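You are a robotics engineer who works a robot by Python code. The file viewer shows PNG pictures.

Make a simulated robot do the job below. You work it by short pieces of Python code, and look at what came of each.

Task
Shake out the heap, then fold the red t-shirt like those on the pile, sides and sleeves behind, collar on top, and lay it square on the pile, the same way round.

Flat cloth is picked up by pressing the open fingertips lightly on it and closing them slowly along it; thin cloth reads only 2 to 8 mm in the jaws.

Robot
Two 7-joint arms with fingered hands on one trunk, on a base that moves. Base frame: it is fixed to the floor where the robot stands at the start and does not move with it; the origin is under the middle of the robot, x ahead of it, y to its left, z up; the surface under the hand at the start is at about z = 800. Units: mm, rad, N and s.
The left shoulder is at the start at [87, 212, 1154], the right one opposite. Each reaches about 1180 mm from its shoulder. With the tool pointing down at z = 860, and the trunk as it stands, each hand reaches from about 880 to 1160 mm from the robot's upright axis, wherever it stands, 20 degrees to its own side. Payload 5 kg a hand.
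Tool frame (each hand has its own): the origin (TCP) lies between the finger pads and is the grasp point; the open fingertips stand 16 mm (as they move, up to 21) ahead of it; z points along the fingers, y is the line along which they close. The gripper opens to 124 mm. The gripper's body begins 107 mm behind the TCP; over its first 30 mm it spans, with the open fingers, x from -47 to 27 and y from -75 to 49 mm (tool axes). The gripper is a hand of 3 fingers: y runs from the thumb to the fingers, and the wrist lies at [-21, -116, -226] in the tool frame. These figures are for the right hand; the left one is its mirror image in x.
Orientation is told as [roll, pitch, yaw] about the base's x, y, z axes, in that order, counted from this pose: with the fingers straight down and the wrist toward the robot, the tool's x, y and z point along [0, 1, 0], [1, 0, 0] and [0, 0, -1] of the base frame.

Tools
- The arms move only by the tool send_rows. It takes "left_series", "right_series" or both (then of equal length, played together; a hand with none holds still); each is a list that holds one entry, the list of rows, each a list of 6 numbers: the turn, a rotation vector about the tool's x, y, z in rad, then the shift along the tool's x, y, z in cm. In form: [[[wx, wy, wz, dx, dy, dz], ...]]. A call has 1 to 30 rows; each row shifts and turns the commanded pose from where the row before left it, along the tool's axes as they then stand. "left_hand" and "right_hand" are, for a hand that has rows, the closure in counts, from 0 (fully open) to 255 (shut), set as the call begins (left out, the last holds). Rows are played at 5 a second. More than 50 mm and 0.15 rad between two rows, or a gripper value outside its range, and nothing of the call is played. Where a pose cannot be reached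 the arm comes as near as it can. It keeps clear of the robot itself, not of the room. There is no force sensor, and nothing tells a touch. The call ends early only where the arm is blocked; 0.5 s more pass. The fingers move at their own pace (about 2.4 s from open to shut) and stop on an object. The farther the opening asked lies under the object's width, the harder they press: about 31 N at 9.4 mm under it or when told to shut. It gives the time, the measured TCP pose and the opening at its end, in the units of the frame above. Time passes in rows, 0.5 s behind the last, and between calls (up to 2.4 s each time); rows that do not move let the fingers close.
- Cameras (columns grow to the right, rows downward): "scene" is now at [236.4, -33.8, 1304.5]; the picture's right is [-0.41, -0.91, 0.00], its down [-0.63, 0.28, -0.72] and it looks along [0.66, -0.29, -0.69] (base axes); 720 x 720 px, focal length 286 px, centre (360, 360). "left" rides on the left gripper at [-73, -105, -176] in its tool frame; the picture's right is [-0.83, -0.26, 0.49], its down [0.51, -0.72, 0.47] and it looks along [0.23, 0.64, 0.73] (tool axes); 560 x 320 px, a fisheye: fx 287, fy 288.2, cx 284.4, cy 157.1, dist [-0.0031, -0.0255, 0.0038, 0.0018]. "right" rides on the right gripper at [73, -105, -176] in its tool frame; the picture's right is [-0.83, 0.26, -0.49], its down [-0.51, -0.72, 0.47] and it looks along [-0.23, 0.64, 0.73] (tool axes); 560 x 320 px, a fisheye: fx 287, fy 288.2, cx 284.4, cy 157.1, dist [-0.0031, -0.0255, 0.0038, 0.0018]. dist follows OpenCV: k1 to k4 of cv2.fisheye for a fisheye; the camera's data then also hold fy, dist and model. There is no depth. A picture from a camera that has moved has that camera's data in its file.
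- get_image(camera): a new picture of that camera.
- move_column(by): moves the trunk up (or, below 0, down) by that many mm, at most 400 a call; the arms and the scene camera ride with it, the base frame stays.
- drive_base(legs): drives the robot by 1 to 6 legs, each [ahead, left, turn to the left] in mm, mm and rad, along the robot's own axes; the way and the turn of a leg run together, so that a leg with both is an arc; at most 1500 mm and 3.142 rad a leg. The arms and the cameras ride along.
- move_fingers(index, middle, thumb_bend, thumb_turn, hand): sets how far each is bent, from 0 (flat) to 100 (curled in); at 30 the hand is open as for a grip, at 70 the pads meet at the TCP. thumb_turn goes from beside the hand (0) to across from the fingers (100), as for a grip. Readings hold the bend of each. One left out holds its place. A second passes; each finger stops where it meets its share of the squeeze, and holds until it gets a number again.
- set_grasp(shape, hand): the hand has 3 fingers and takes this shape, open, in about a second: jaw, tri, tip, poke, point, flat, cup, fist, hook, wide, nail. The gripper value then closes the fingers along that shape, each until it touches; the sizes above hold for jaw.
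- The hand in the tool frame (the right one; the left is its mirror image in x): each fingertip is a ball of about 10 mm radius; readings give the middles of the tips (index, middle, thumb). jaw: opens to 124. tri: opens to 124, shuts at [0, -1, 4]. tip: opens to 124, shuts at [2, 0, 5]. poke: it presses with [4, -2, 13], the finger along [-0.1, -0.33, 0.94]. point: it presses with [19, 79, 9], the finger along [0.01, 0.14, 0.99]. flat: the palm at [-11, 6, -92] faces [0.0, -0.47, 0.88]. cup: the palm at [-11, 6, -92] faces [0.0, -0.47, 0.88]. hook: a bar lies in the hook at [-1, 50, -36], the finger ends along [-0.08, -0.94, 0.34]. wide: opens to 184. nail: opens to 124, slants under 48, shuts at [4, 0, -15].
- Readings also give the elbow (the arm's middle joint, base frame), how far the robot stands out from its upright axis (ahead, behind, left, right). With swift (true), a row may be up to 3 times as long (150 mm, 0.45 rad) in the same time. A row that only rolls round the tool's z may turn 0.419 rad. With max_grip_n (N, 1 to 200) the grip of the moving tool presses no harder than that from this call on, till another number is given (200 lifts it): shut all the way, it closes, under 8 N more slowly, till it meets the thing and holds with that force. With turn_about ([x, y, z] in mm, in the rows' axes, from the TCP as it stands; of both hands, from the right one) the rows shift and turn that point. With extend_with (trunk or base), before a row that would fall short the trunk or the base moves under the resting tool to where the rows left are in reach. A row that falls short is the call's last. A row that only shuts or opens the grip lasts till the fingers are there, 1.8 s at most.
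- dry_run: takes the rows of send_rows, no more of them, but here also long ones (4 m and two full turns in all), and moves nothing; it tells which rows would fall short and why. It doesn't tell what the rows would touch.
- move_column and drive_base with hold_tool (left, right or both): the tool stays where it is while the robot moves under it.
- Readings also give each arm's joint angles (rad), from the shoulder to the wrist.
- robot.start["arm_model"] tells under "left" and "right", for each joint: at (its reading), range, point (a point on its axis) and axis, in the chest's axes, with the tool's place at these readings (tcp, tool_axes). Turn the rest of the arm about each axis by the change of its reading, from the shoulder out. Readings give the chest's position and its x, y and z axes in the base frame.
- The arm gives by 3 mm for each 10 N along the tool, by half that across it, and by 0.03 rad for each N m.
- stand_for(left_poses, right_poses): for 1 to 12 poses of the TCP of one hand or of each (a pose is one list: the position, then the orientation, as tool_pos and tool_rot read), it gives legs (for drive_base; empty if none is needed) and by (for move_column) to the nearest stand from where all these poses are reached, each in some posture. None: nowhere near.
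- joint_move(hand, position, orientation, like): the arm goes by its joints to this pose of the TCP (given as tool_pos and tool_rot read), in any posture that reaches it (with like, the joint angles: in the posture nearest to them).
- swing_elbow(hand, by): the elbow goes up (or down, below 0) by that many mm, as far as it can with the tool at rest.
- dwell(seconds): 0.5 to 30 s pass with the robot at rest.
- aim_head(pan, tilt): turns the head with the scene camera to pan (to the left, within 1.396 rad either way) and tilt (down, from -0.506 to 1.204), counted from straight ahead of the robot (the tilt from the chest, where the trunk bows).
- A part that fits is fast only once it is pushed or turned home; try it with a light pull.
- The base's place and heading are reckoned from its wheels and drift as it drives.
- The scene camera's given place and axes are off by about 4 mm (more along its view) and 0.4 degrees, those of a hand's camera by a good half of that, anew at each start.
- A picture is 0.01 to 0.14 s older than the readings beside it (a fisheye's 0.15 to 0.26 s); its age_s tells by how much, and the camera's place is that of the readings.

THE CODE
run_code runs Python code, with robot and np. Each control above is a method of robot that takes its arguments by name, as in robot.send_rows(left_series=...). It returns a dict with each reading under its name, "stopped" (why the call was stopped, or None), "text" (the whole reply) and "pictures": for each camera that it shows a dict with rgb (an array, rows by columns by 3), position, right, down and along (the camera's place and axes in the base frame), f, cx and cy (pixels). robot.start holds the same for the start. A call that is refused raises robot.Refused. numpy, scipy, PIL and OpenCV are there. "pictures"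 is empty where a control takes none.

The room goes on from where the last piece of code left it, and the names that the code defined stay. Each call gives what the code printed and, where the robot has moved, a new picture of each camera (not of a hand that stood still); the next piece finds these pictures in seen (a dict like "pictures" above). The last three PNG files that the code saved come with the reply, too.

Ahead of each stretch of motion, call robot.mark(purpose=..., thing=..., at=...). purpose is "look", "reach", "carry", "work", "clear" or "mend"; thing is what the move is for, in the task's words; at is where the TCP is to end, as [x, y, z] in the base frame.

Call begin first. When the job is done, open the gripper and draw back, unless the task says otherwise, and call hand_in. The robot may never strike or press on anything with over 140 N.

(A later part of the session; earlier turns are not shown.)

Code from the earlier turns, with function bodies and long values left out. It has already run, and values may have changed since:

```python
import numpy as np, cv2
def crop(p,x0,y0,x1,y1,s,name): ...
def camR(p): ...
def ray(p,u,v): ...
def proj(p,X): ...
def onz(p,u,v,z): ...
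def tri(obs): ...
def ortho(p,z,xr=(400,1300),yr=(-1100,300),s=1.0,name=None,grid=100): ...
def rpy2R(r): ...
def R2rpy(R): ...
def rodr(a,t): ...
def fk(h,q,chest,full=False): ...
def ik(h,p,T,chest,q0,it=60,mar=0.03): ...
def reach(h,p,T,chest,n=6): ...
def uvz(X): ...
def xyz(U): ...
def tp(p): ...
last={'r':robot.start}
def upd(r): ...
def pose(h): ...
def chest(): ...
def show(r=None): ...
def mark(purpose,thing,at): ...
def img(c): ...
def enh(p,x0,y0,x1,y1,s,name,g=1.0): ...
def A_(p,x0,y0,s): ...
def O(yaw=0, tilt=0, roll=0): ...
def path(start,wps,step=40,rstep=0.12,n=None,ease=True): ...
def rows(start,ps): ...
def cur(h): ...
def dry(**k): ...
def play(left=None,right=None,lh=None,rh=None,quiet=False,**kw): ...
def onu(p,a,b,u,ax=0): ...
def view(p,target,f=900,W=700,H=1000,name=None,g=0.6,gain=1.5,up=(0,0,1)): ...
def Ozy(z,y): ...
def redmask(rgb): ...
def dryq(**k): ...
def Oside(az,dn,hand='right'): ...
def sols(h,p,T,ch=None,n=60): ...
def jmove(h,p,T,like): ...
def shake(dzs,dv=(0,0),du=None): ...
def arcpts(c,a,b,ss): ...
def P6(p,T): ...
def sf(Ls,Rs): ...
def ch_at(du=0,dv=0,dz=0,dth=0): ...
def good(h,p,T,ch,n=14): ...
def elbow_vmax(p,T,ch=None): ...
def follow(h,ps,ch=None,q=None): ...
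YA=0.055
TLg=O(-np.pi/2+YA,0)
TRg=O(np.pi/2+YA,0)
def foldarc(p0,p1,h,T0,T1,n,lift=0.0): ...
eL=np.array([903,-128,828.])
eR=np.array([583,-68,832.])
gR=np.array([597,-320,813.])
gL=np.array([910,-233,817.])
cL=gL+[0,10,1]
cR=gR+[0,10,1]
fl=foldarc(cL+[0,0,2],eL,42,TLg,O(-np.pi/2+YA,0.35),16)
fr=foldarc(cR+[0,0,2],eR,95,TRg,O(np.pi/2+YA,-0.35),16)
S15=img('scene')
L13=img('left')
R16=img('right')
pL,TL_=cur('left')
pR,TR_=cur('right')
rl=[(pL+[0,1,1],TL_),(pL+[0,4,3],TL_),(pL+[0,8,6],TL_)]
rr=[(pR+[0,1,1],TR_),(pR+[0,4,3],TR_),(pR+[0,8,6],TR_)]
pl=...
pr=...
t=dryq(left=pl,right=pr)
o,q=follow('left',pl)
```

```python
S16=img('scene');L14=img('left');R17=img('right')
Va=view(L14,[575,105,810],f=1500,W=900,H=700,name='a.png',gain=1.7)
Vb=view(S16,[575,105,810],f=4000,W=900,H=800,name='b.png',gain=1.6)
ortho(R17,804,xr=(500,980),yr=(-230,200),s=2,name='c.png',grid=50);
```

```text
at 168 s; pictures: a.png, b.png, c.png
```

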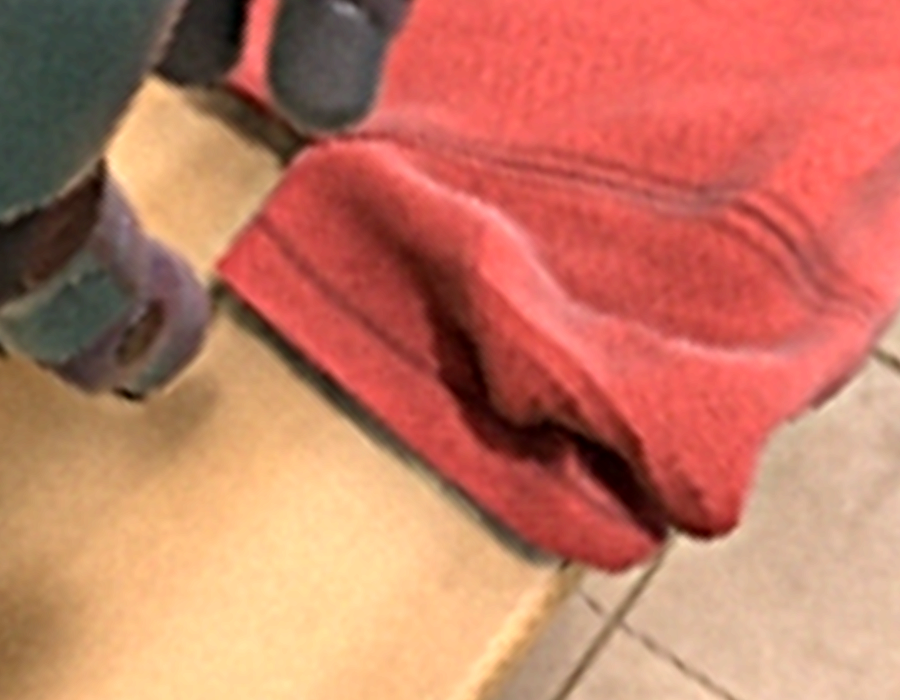

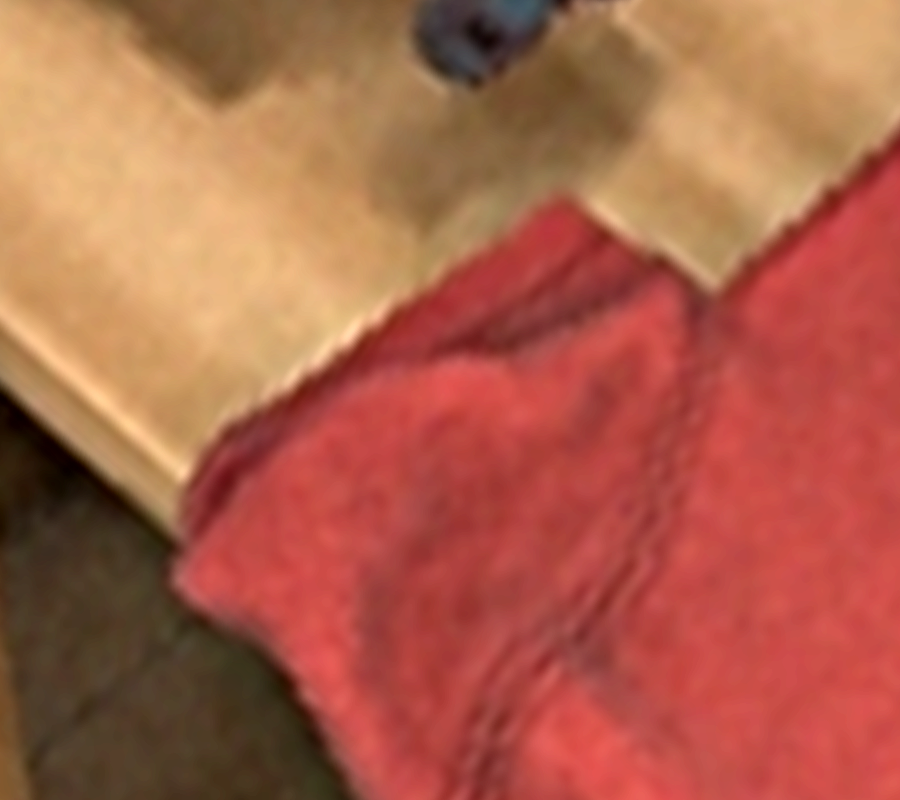

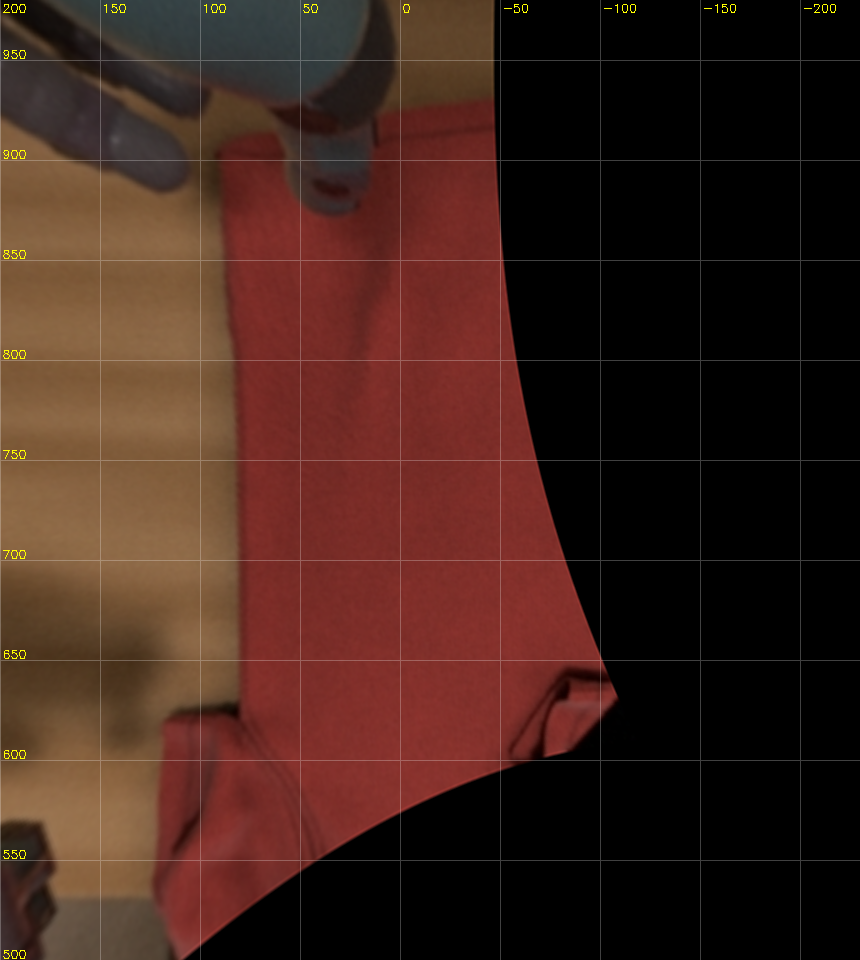

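```python
gL=np.array([592,114,816.]);TLg=O(-1.66,0)
gR=np.array([872,74.5,815.]);TRg=O(1.5,0)
pl=path(cur('left'),[(gL+[0,5,24],TLg)],n=5);pl+=path(pl[-1],[(gL,TLg)],n=3)
pr=path(cur('right'),[(gR+[0,0,24],TRg)],n=5);pr+=path(pr[-1],[(gR,TRg)],n=3)
eL=np.array([613,-100,838.]);eR=np.array([878,-15,826.])
TLe,TRe=O(-1.25,-0.35),O(1.55,0.35)
fl=foldarc(gL+[2,12,12],eL,82,TLg,TLe,16);fr=foldarc(gR+[0,-10,2],eR,40,TRg,TRe,16)
t=dryq(left=pl+fl,right=pr+fr);print(t,max(elbow_vmax(*x) for x in pl+fl))
o,q=follow('left',pl+fl);print([x[0].tolist() for x in o[::3]])
if 'every row' in t:
    mark('reach','red t-shirt left side',gL)
    play(left=pl,right=pr,lh=225,rh=198)
    L15=img('left');R18=img('right')
    enh(L15,220,140,400,300,5,'a.png',0.6);enh(R18,190,130,370,310,5,'b.png',0.6)
```

```text
every row is in reach 475.8410129011453
[[195.0, 458.0, 1147.0], [220.0, 435.0, 1098.0], [227.0, 424.0, 1079.0], [229.0, 431.0, 1094.0], [252.0, 424.0, 1091.0], [306.0, 386.0, 1058.0], [356.0, 330.0, 1020.0], [372.0, 296.0, 996.0]]
t 170.4 stopped None base [30.3, -212.3, -0.246] trunk [-487.0, 76.0]
left [592.3 114.6 819.6] [ 1.000e-03 -4.000e-03 -1.656e+00] w 15.2 elbow [ 226.  423. 1076.] q [0.607, 1.093, -0.476, 1.904, 1.67, -1.281, -1.234]
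right [871.4  74.3 815.7] [-0.003  0.     1.503] w 28.5 elbow [ 582. -348. 1151.] q [1.634, -0.082, -1.62, 0.77, 1.857, -0.85, -0.867]
at 170 s; pictures: scene, right, left, a.png, b.png
```

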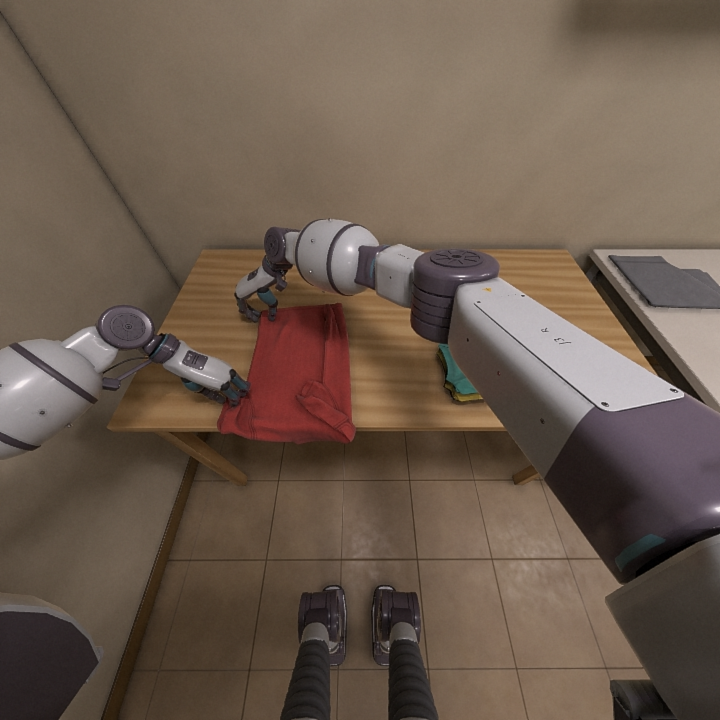

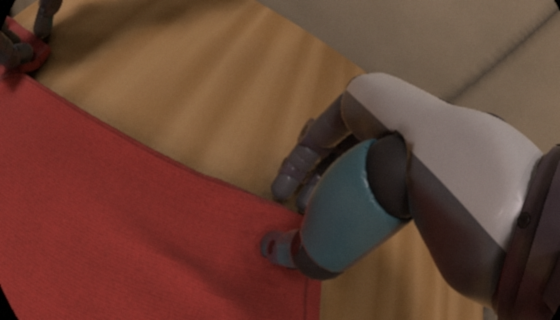

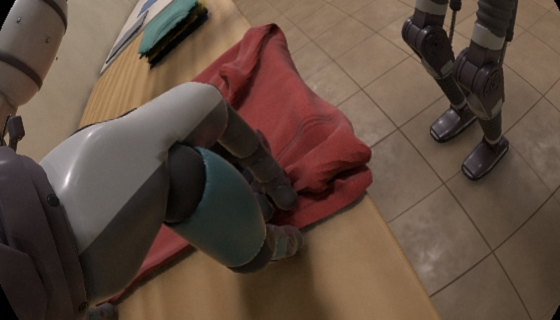

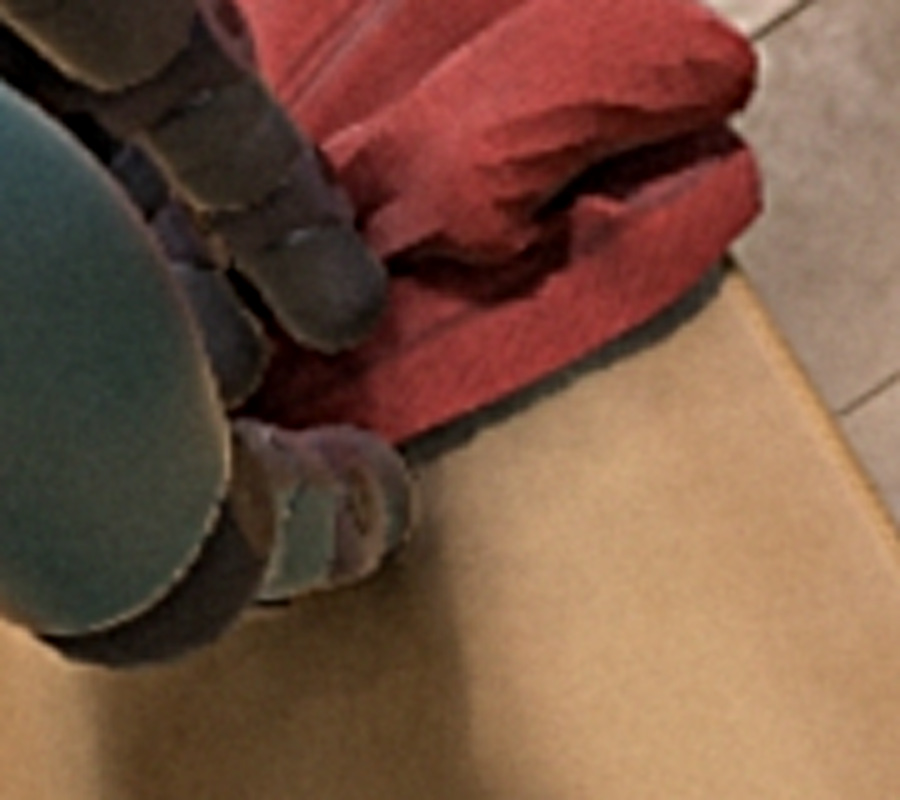

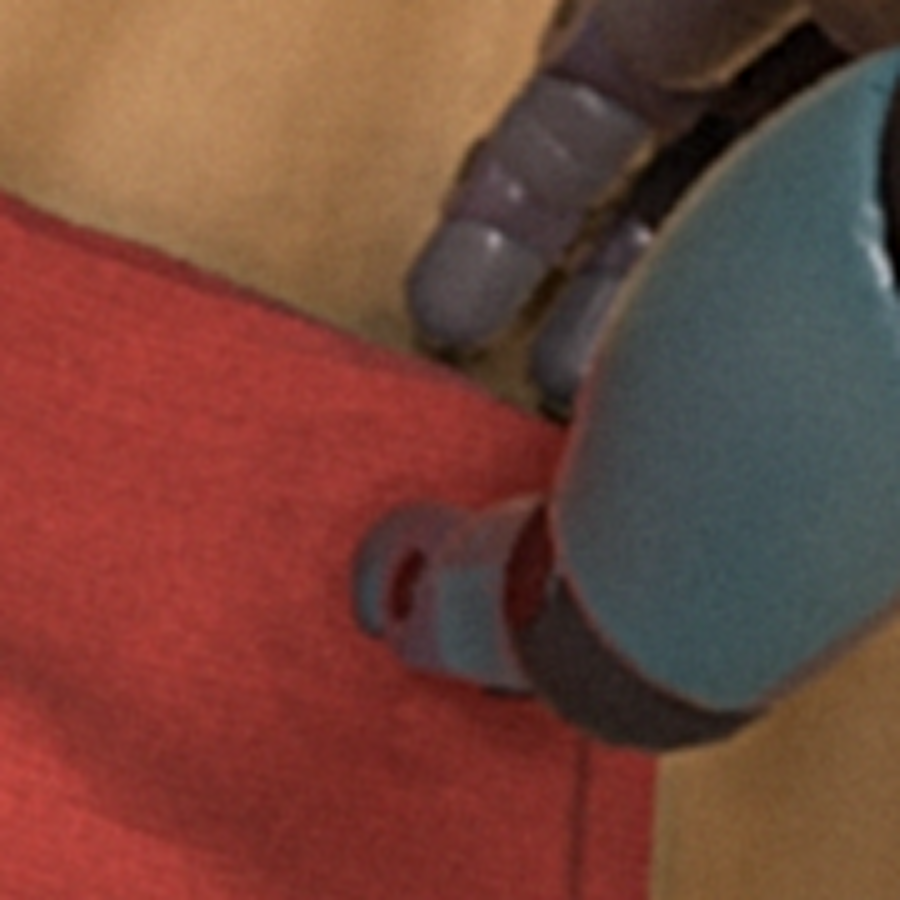

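```python
mark('work','red t-shirt left side',eL)
cL=gL+[0,0,1];cR=np.array([872,66,813.])
pl=path(cur('left'),[(cL,TLg)],n=4,ease=False);pr=[(np.array([872,74,812.5]),TRg)]+path((np.array([872,74,812.5]),TRg),[(cR,TRg)],n=3,ease=False)
play(left=pl+[pl[-1]]*3,right=pr+[pr[-1]]*3,lh=255,rh=255)
fl=[(cL+[1,6,10],TLg)]+foldarc(cL+[2,14,16],eL,80,TLg,TLe,16);fr=[(cR+[0,0,3],TRg)]+foldarc(cR+[0,0,4],eR,40,TRg,TRe,16)
if last['r']['left_width']<9 and last['r']['right_width']<9:
    play(left=fl[:8],right=fr[:8])
    L15=img('left');enh(L15,200,0,460,300,3.5,'a.png',0.6)
```

```text
t 172.3 stopped None base [30.4, -212.3, -0.246] trunk [-487.0, 76.0]
left [592.2 114.5 819.3] [ 1.000e-03 -2.000e-03 -1.656e+00] w 0.0 elbow [ 226.  423. 1076.] q [0.609, 1.091, -0.476, 1.906, 1.667, -1.283, -1.23]
right [871.6  66.5 815.8] [-0.003  0.     1.503] w 0.0 elbow [ 583. -356. 1151.] q [1.634, -0.063, -1.618, 0.792, 1.85, -0.85, -0.862]
t 175.2 stopped None base [30.3, -212.3, -0.246] trunk [-487.0, 76.0]
left [601.3  41.3 912.9] [-0.014  0.152 -1.487] w 0.0 elbow [ 285.  403. 1072.] q [0.827, 1.019, -0.55, 2.108, 1.457, -1.422, -0.698]
right [874.1  35.3 859.2] [-0.    -0.148  1.521] w 0.0 elbow [ 587. -428. 1148.] q [1.623, 0.086, -1.525, 0.967, 1.913, -0.82, -0.927]
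at 175 s; pictures: scene, right, left, a.png
```

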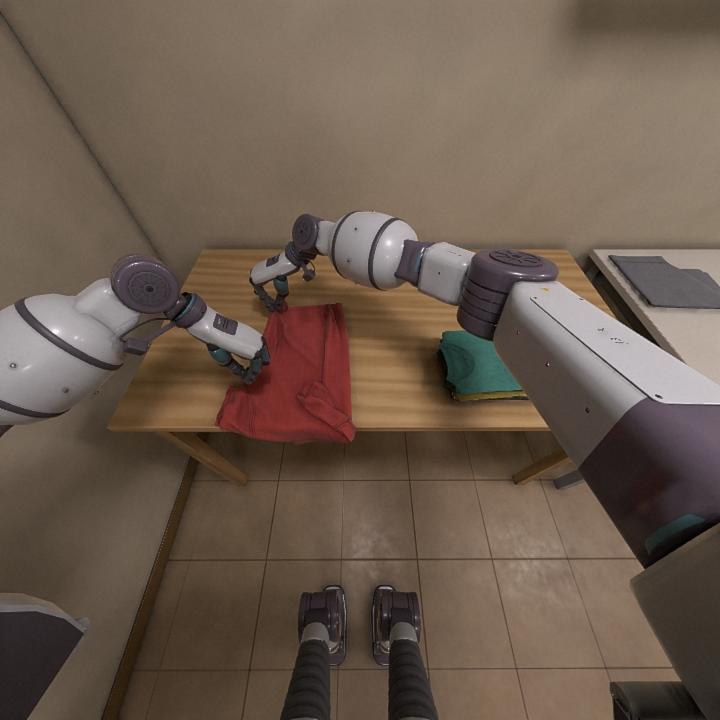

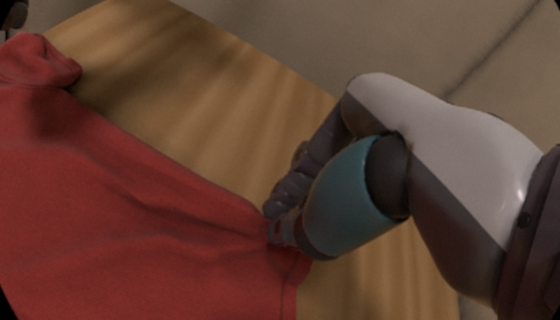

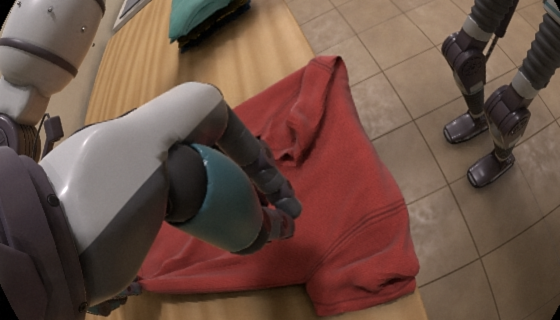

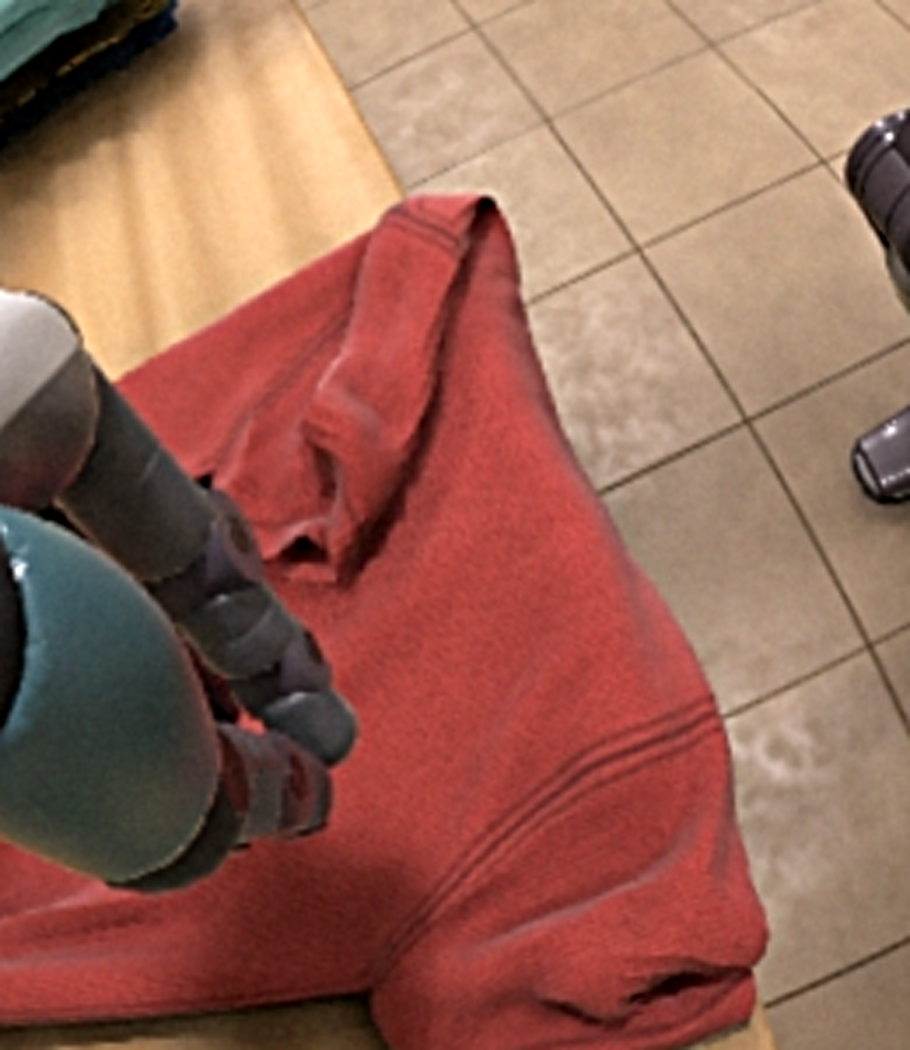

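```python
S17=img('scene');L15=img('left');R18=img('right')
ortho(S17,806,xr=(460,720),yr=(-40,220),s=3.5,name='a.png',grid=20);
ortho(L15,806,xr=(460,720),yr=(-40,220),s=3.5,name='b.png',grid=20);
ortho(R18,806,xr=(460,960),yr=(-140,220),s=2,name='c.png',grid=50);
```

```text
at 177 s; pictures: a.png, b.png, c.png
```

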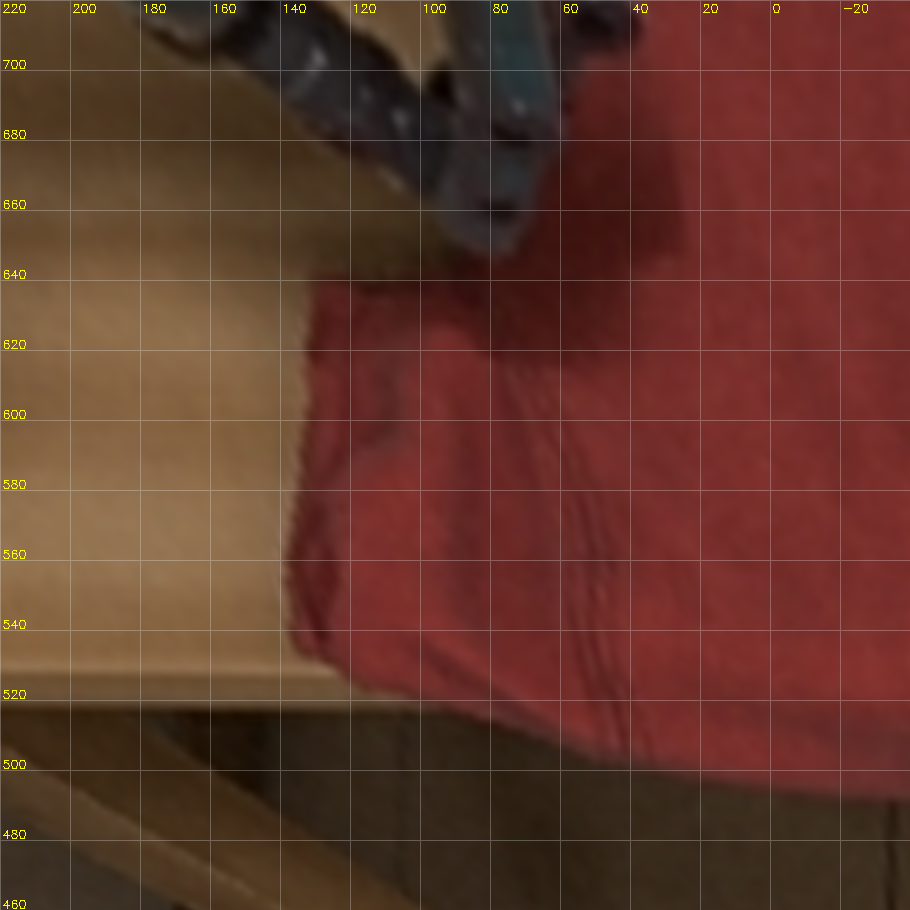

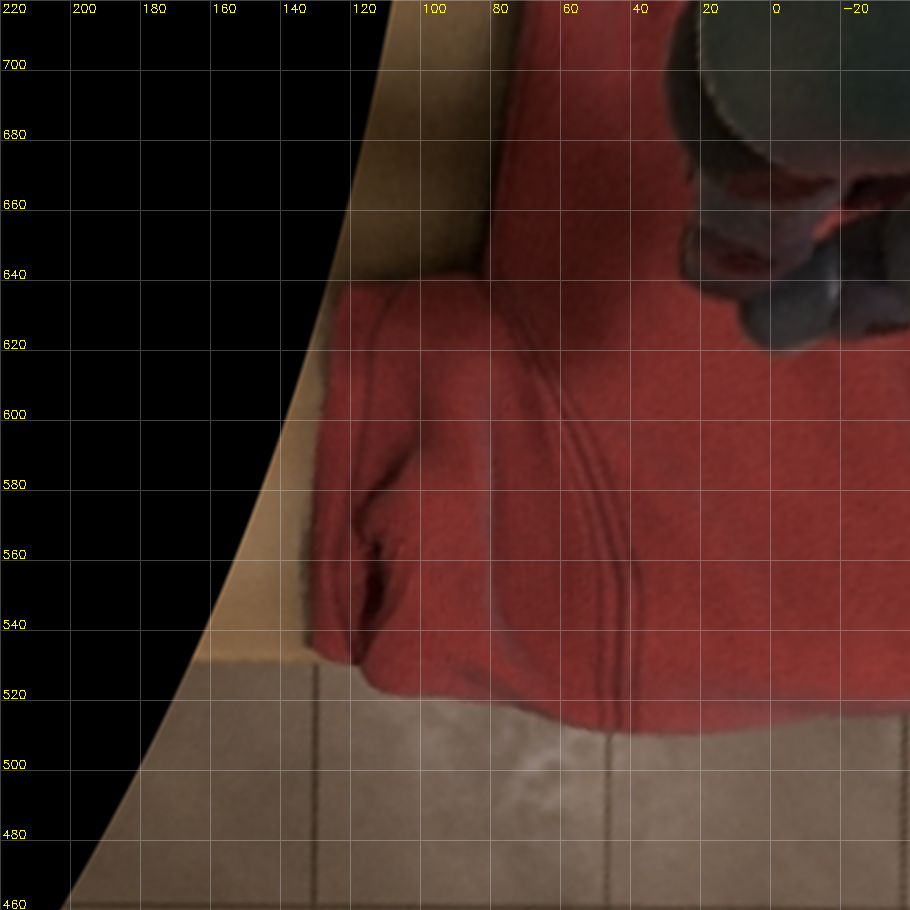

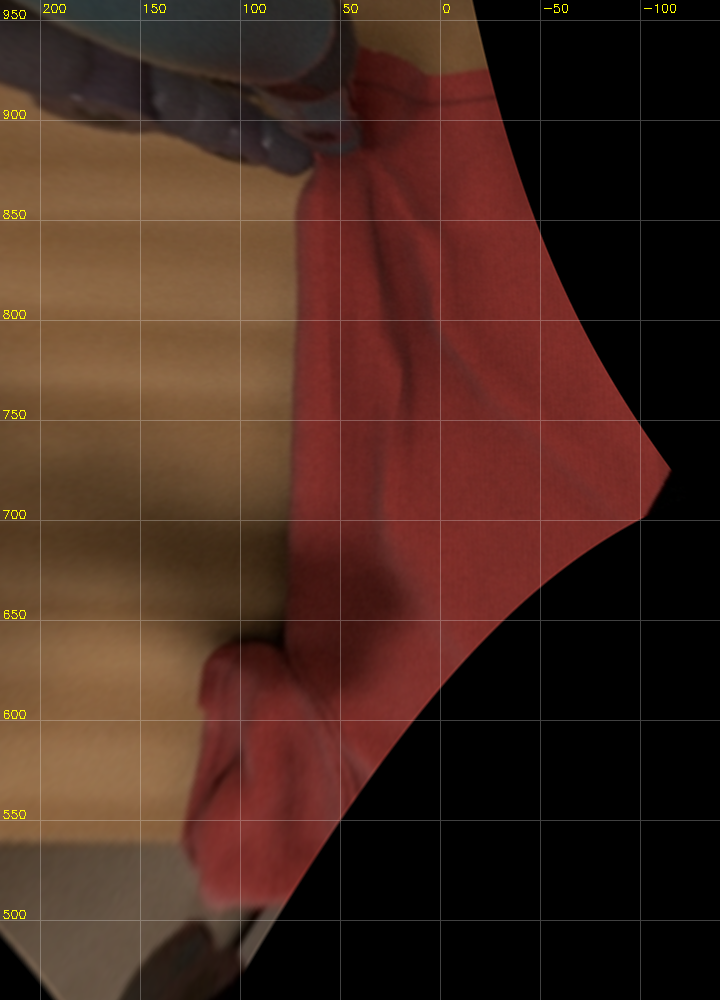

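```python
gL=np.array([580,114,817.]);TLg=O(-1.6,0.1)
pl=path(cur('left'),[(gL+[3,-8,50],TLg),(gL+[0,0,22],TLg)],n=6);pl+=path(pl[-1],[(gL,TLg)],n=3)
t=dryq(left=pl);print(t,max(elbow_vmax(*x) for x in pl))
if 'every row' in t:
    mark('mend','red t-shirt left sleeve',gL)
    play(left=pl,lh=188)
    L15=img('left');enh(L15,220,140,400,300,5,'a.png',0.6)
    print(last['r']['left_fingertips'])
```

```text
every row is in reach 466.759064791118
t 181.5 stopped None base [30.3, -212.2, -0.246] trunk [-487.0, 76.0]
left [580.1 114.2 821.6] [ 0.002 -0.089 -1.6  ] w 33.3 elbow [ 205.  431. 1085.] q [0.517, 1.122, -0.417, 1.909, 1.763, -1.206, -1.262]
right [873.1  35.2 859.5] [-0.    -0.148  1.521] w 0.0 elbow [ 586. -427. 1148.] q [1.62, 0.086, -1.525, 0.963, 1.913, -0.82, -0.929]
[[-9.0, 26.4, 4.4], [16.1, 26.3, 4.4], [-0.2, -26.9, 1.9]]
at 182 s; pictures: scene, left, a.png
```

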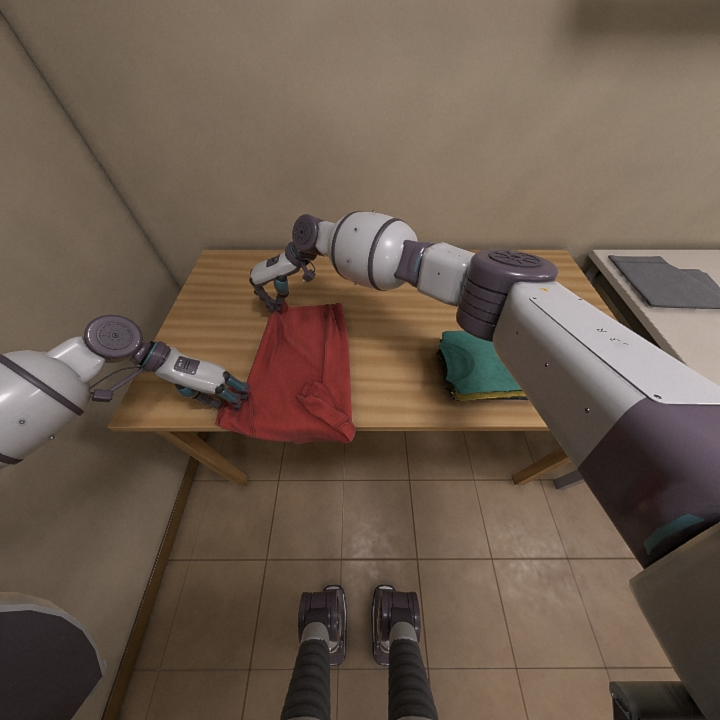

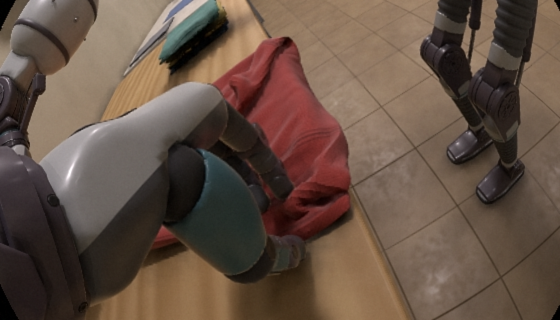

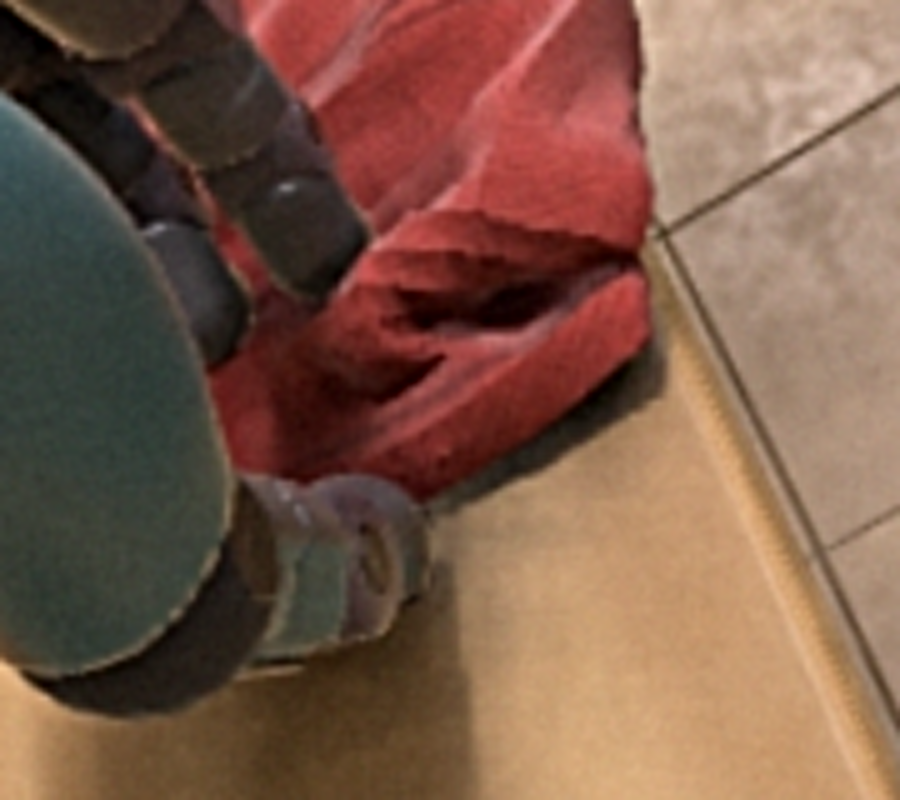

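```python
eL=np.array([594,-76,840.]);TLe=O(-1.45,-0.35)
mark('work','red t-shirt left side',eL)
cL=gL+[0,-4,1.5]
pl=path(cur('left'),[(cL,TLg)],n=4,ease=False)
play(left=pl+[pl[-1]]*4,lh=255);print(last['r']['left_fingertips'])
fl=foldarc(cL+[0,0,5],eL,75,TLg,TLe,16)
play(left=fl[:7])
```

```text
t 183.6 stopped None base [30.3, -212.3, -0.246] trunk [-487.0, 76.0]
left [580.1 110.1 821.1] [ 0.    -0.092 -1.6  ] w 0.0 elbow [ 206.  429. 1083.] q [0.518, 1.117, -0.419, 1.913, 1.761, -1.204, -1.258]
right [873.9  34.9 859.3] [-0.    -0.148  1.521] w 0.0 elbow [ 586. -427. 1148.] q [1.621, 0.086, -1.525, 0.965, 1.913, -0.82, -0.929]
[[-10.2, 4.4, 4.8], [16.9, 0.6, 2.3], [2.2, -10.5, 3.6]]
t 185.6 stopped None base [30.3, -212.3, -0.246] trunk [-487.0, 76.0]
left [585.8  39.9 902.4] [-0.005  0.093 -1.541] w 0.0 elbow [ 265.  412. 1075.] q [0.761, 1.049, -0.525, 2.122, 1.51, -1.356, -0.791]
right [874.1  35.3 859.3] [-0.    -0.148  1.521] w 0.0 elbow [ 586. -427. 1148.] q [1.621, 0.086, -1.525, 0.965, 1.913, -0.82, -0.929]
at 186 s; pictures: scene, left
```

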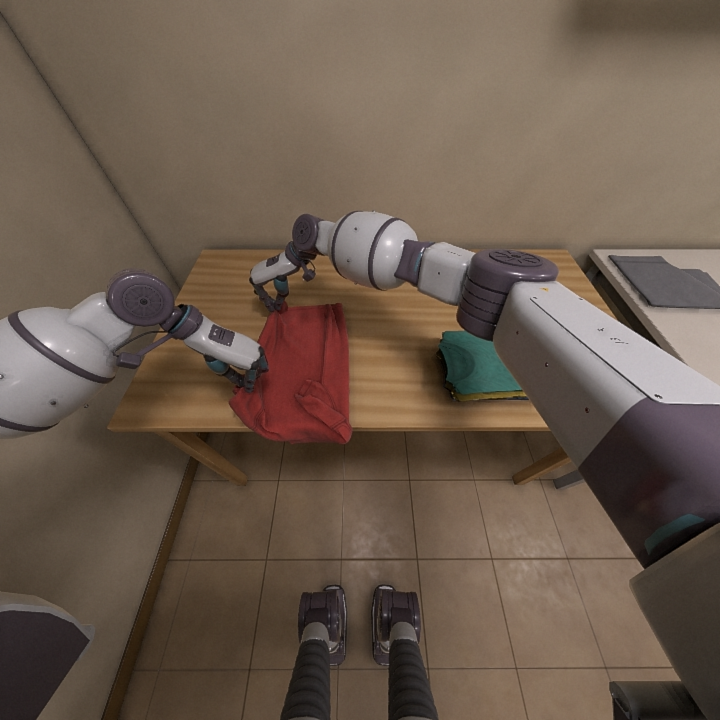

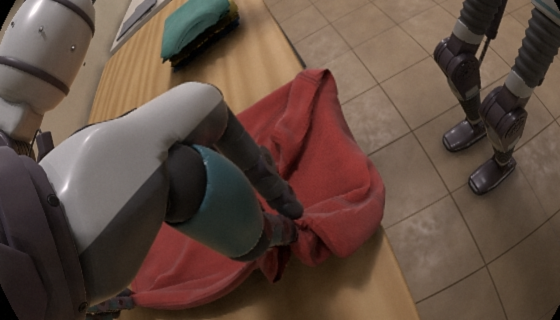

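```python
eL=np.array([592,-58,840.])
pl=path(cur('left'),[([589,0,895],O(-1.5,-0.2)),([591,-38,868],O(-1.47,-0.3)),(eL,TLe)],n=9)
pr=fr[8:]
mark('work','red t-shirt left side',eL)
play(left=pl,right=pr)
S18=img('scene');L16=img('left');R19=img('right')
ortho(S18,808,xr=(440,980),yr=(-280,140),s=1.8,name='a.png',grid=50);
ortho(L16,808,xr=(440,980),yr=(-280,140),s=1.8,name='b.png',grid=50);
ortho(R19,808,xr=(440,980),yr=(-280,140),s=1.8,name='c.png',grid=50);
```

```text
t 187.8 stopped None base [30.4, -212.3, -0.246] trunk [-487.0, 76.0]
left [591.8 -58.  840.3] [-1.00e-03  3.53e-01 -1.45e+00] w 0.0 elbow [ 346.  320. 1003.] q [0.913, 0.773, -0.806, 2.107, 1.077, -1.559, -0.449]
right [878.3 -15.2 826.5] [ 0.002 -0.349  1.55 ] w 0.0 elbow [ 558. -473. 1088.] q [1.468, 0.182, -1.349, 0.958, 2.053, -0.841, -1.248]
at 188 s; pictures: scene, right, left, a.png, b.png, c.png
```

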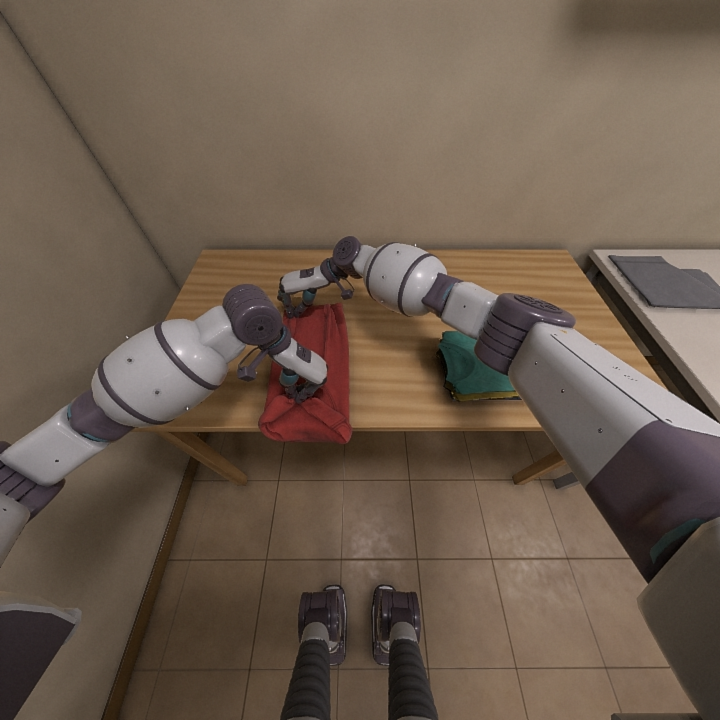

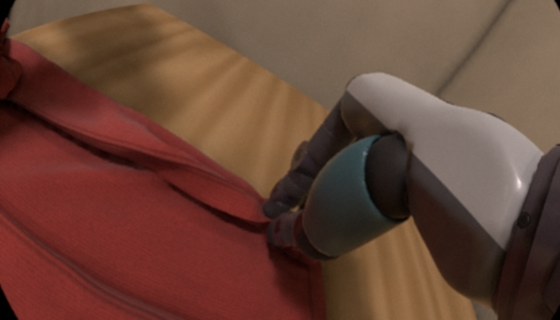

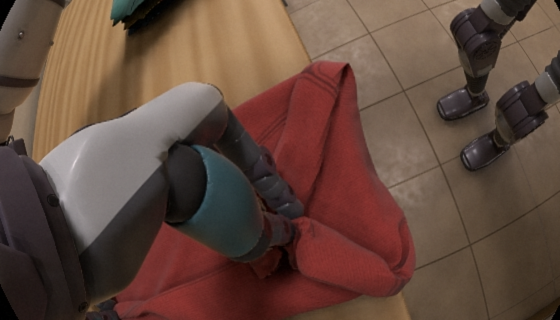

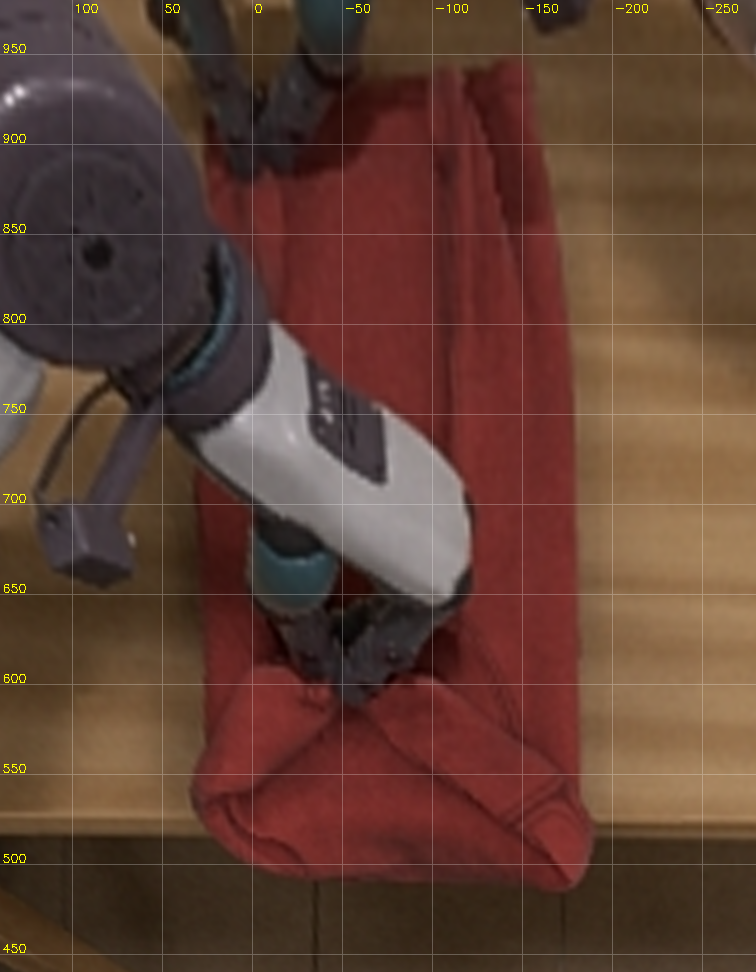

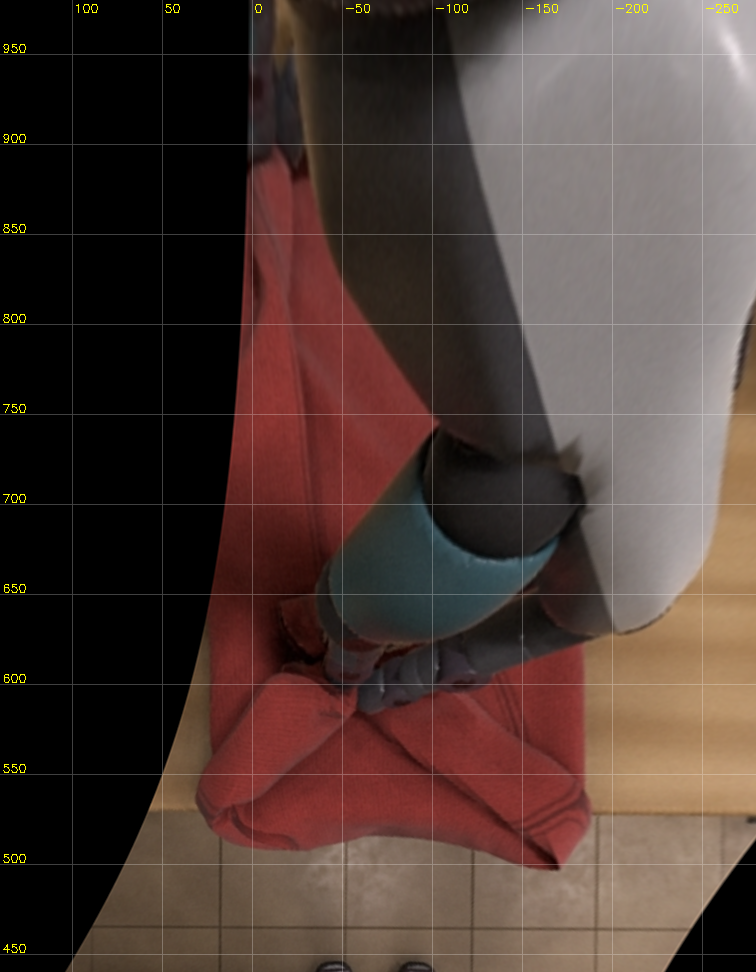

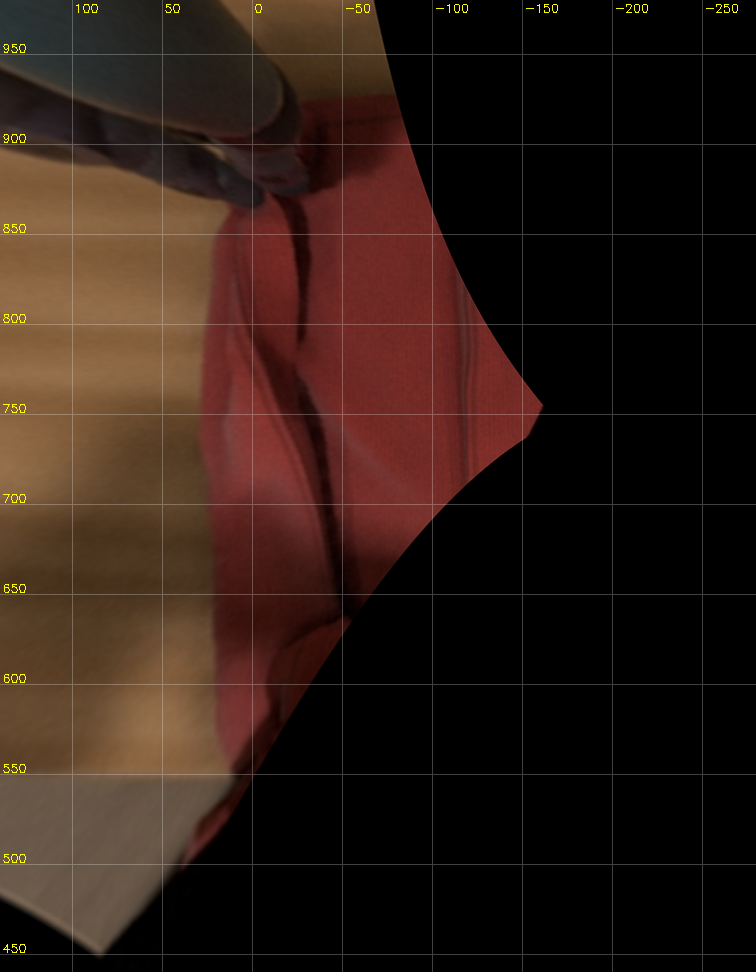

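```python
eL=np.array([594,-91,838.]);eR=np.array([878,-23,826.])
mark('work','red t-shirt left side',eL)
play(left=path(cur('left'),[([593,-76,843],TLe),(eL,TLe)],n=4),right=path(cur('right'),[(eR,TRe)],n=4))
S18=img('scene');L16=img('left');R19=img('right')
ortho(S18,808,xr=(440,980),yr=(-280,140),s=1.8,name='a.png',grid=50);
ortho(L16,808,xr=(440,980),yr=(-280,140),s=1.8,name='b.png',grid=50);
ortho(R19,808,xr=(440,980),yr=(-280,140),s=1.8,name='c.png',grid=50);
```

```text
t 189.7 stopped None base [30.3, -212.3, -0.246] trunk [-487.0, 76.0]
left [593.7 -91.  838.5] [ 0.     0.351 -1.448] w 0.0 elbow [363. 295. 989.] q [0.937, 0.709, -0.84, 2.094, 1.04, -1.581, -0.408]
right [877.8 -23.9 826.5] [ 0.002 -0.348  1.55 ] w 0.0 elbow [ 558. -482. 1089.] q [1.475, 0.199, -1.365, 0.976, 2.07, -0.836, -1.25]
at 190 s; pictures: scene, right, left, a.png, b.png, c.png
```

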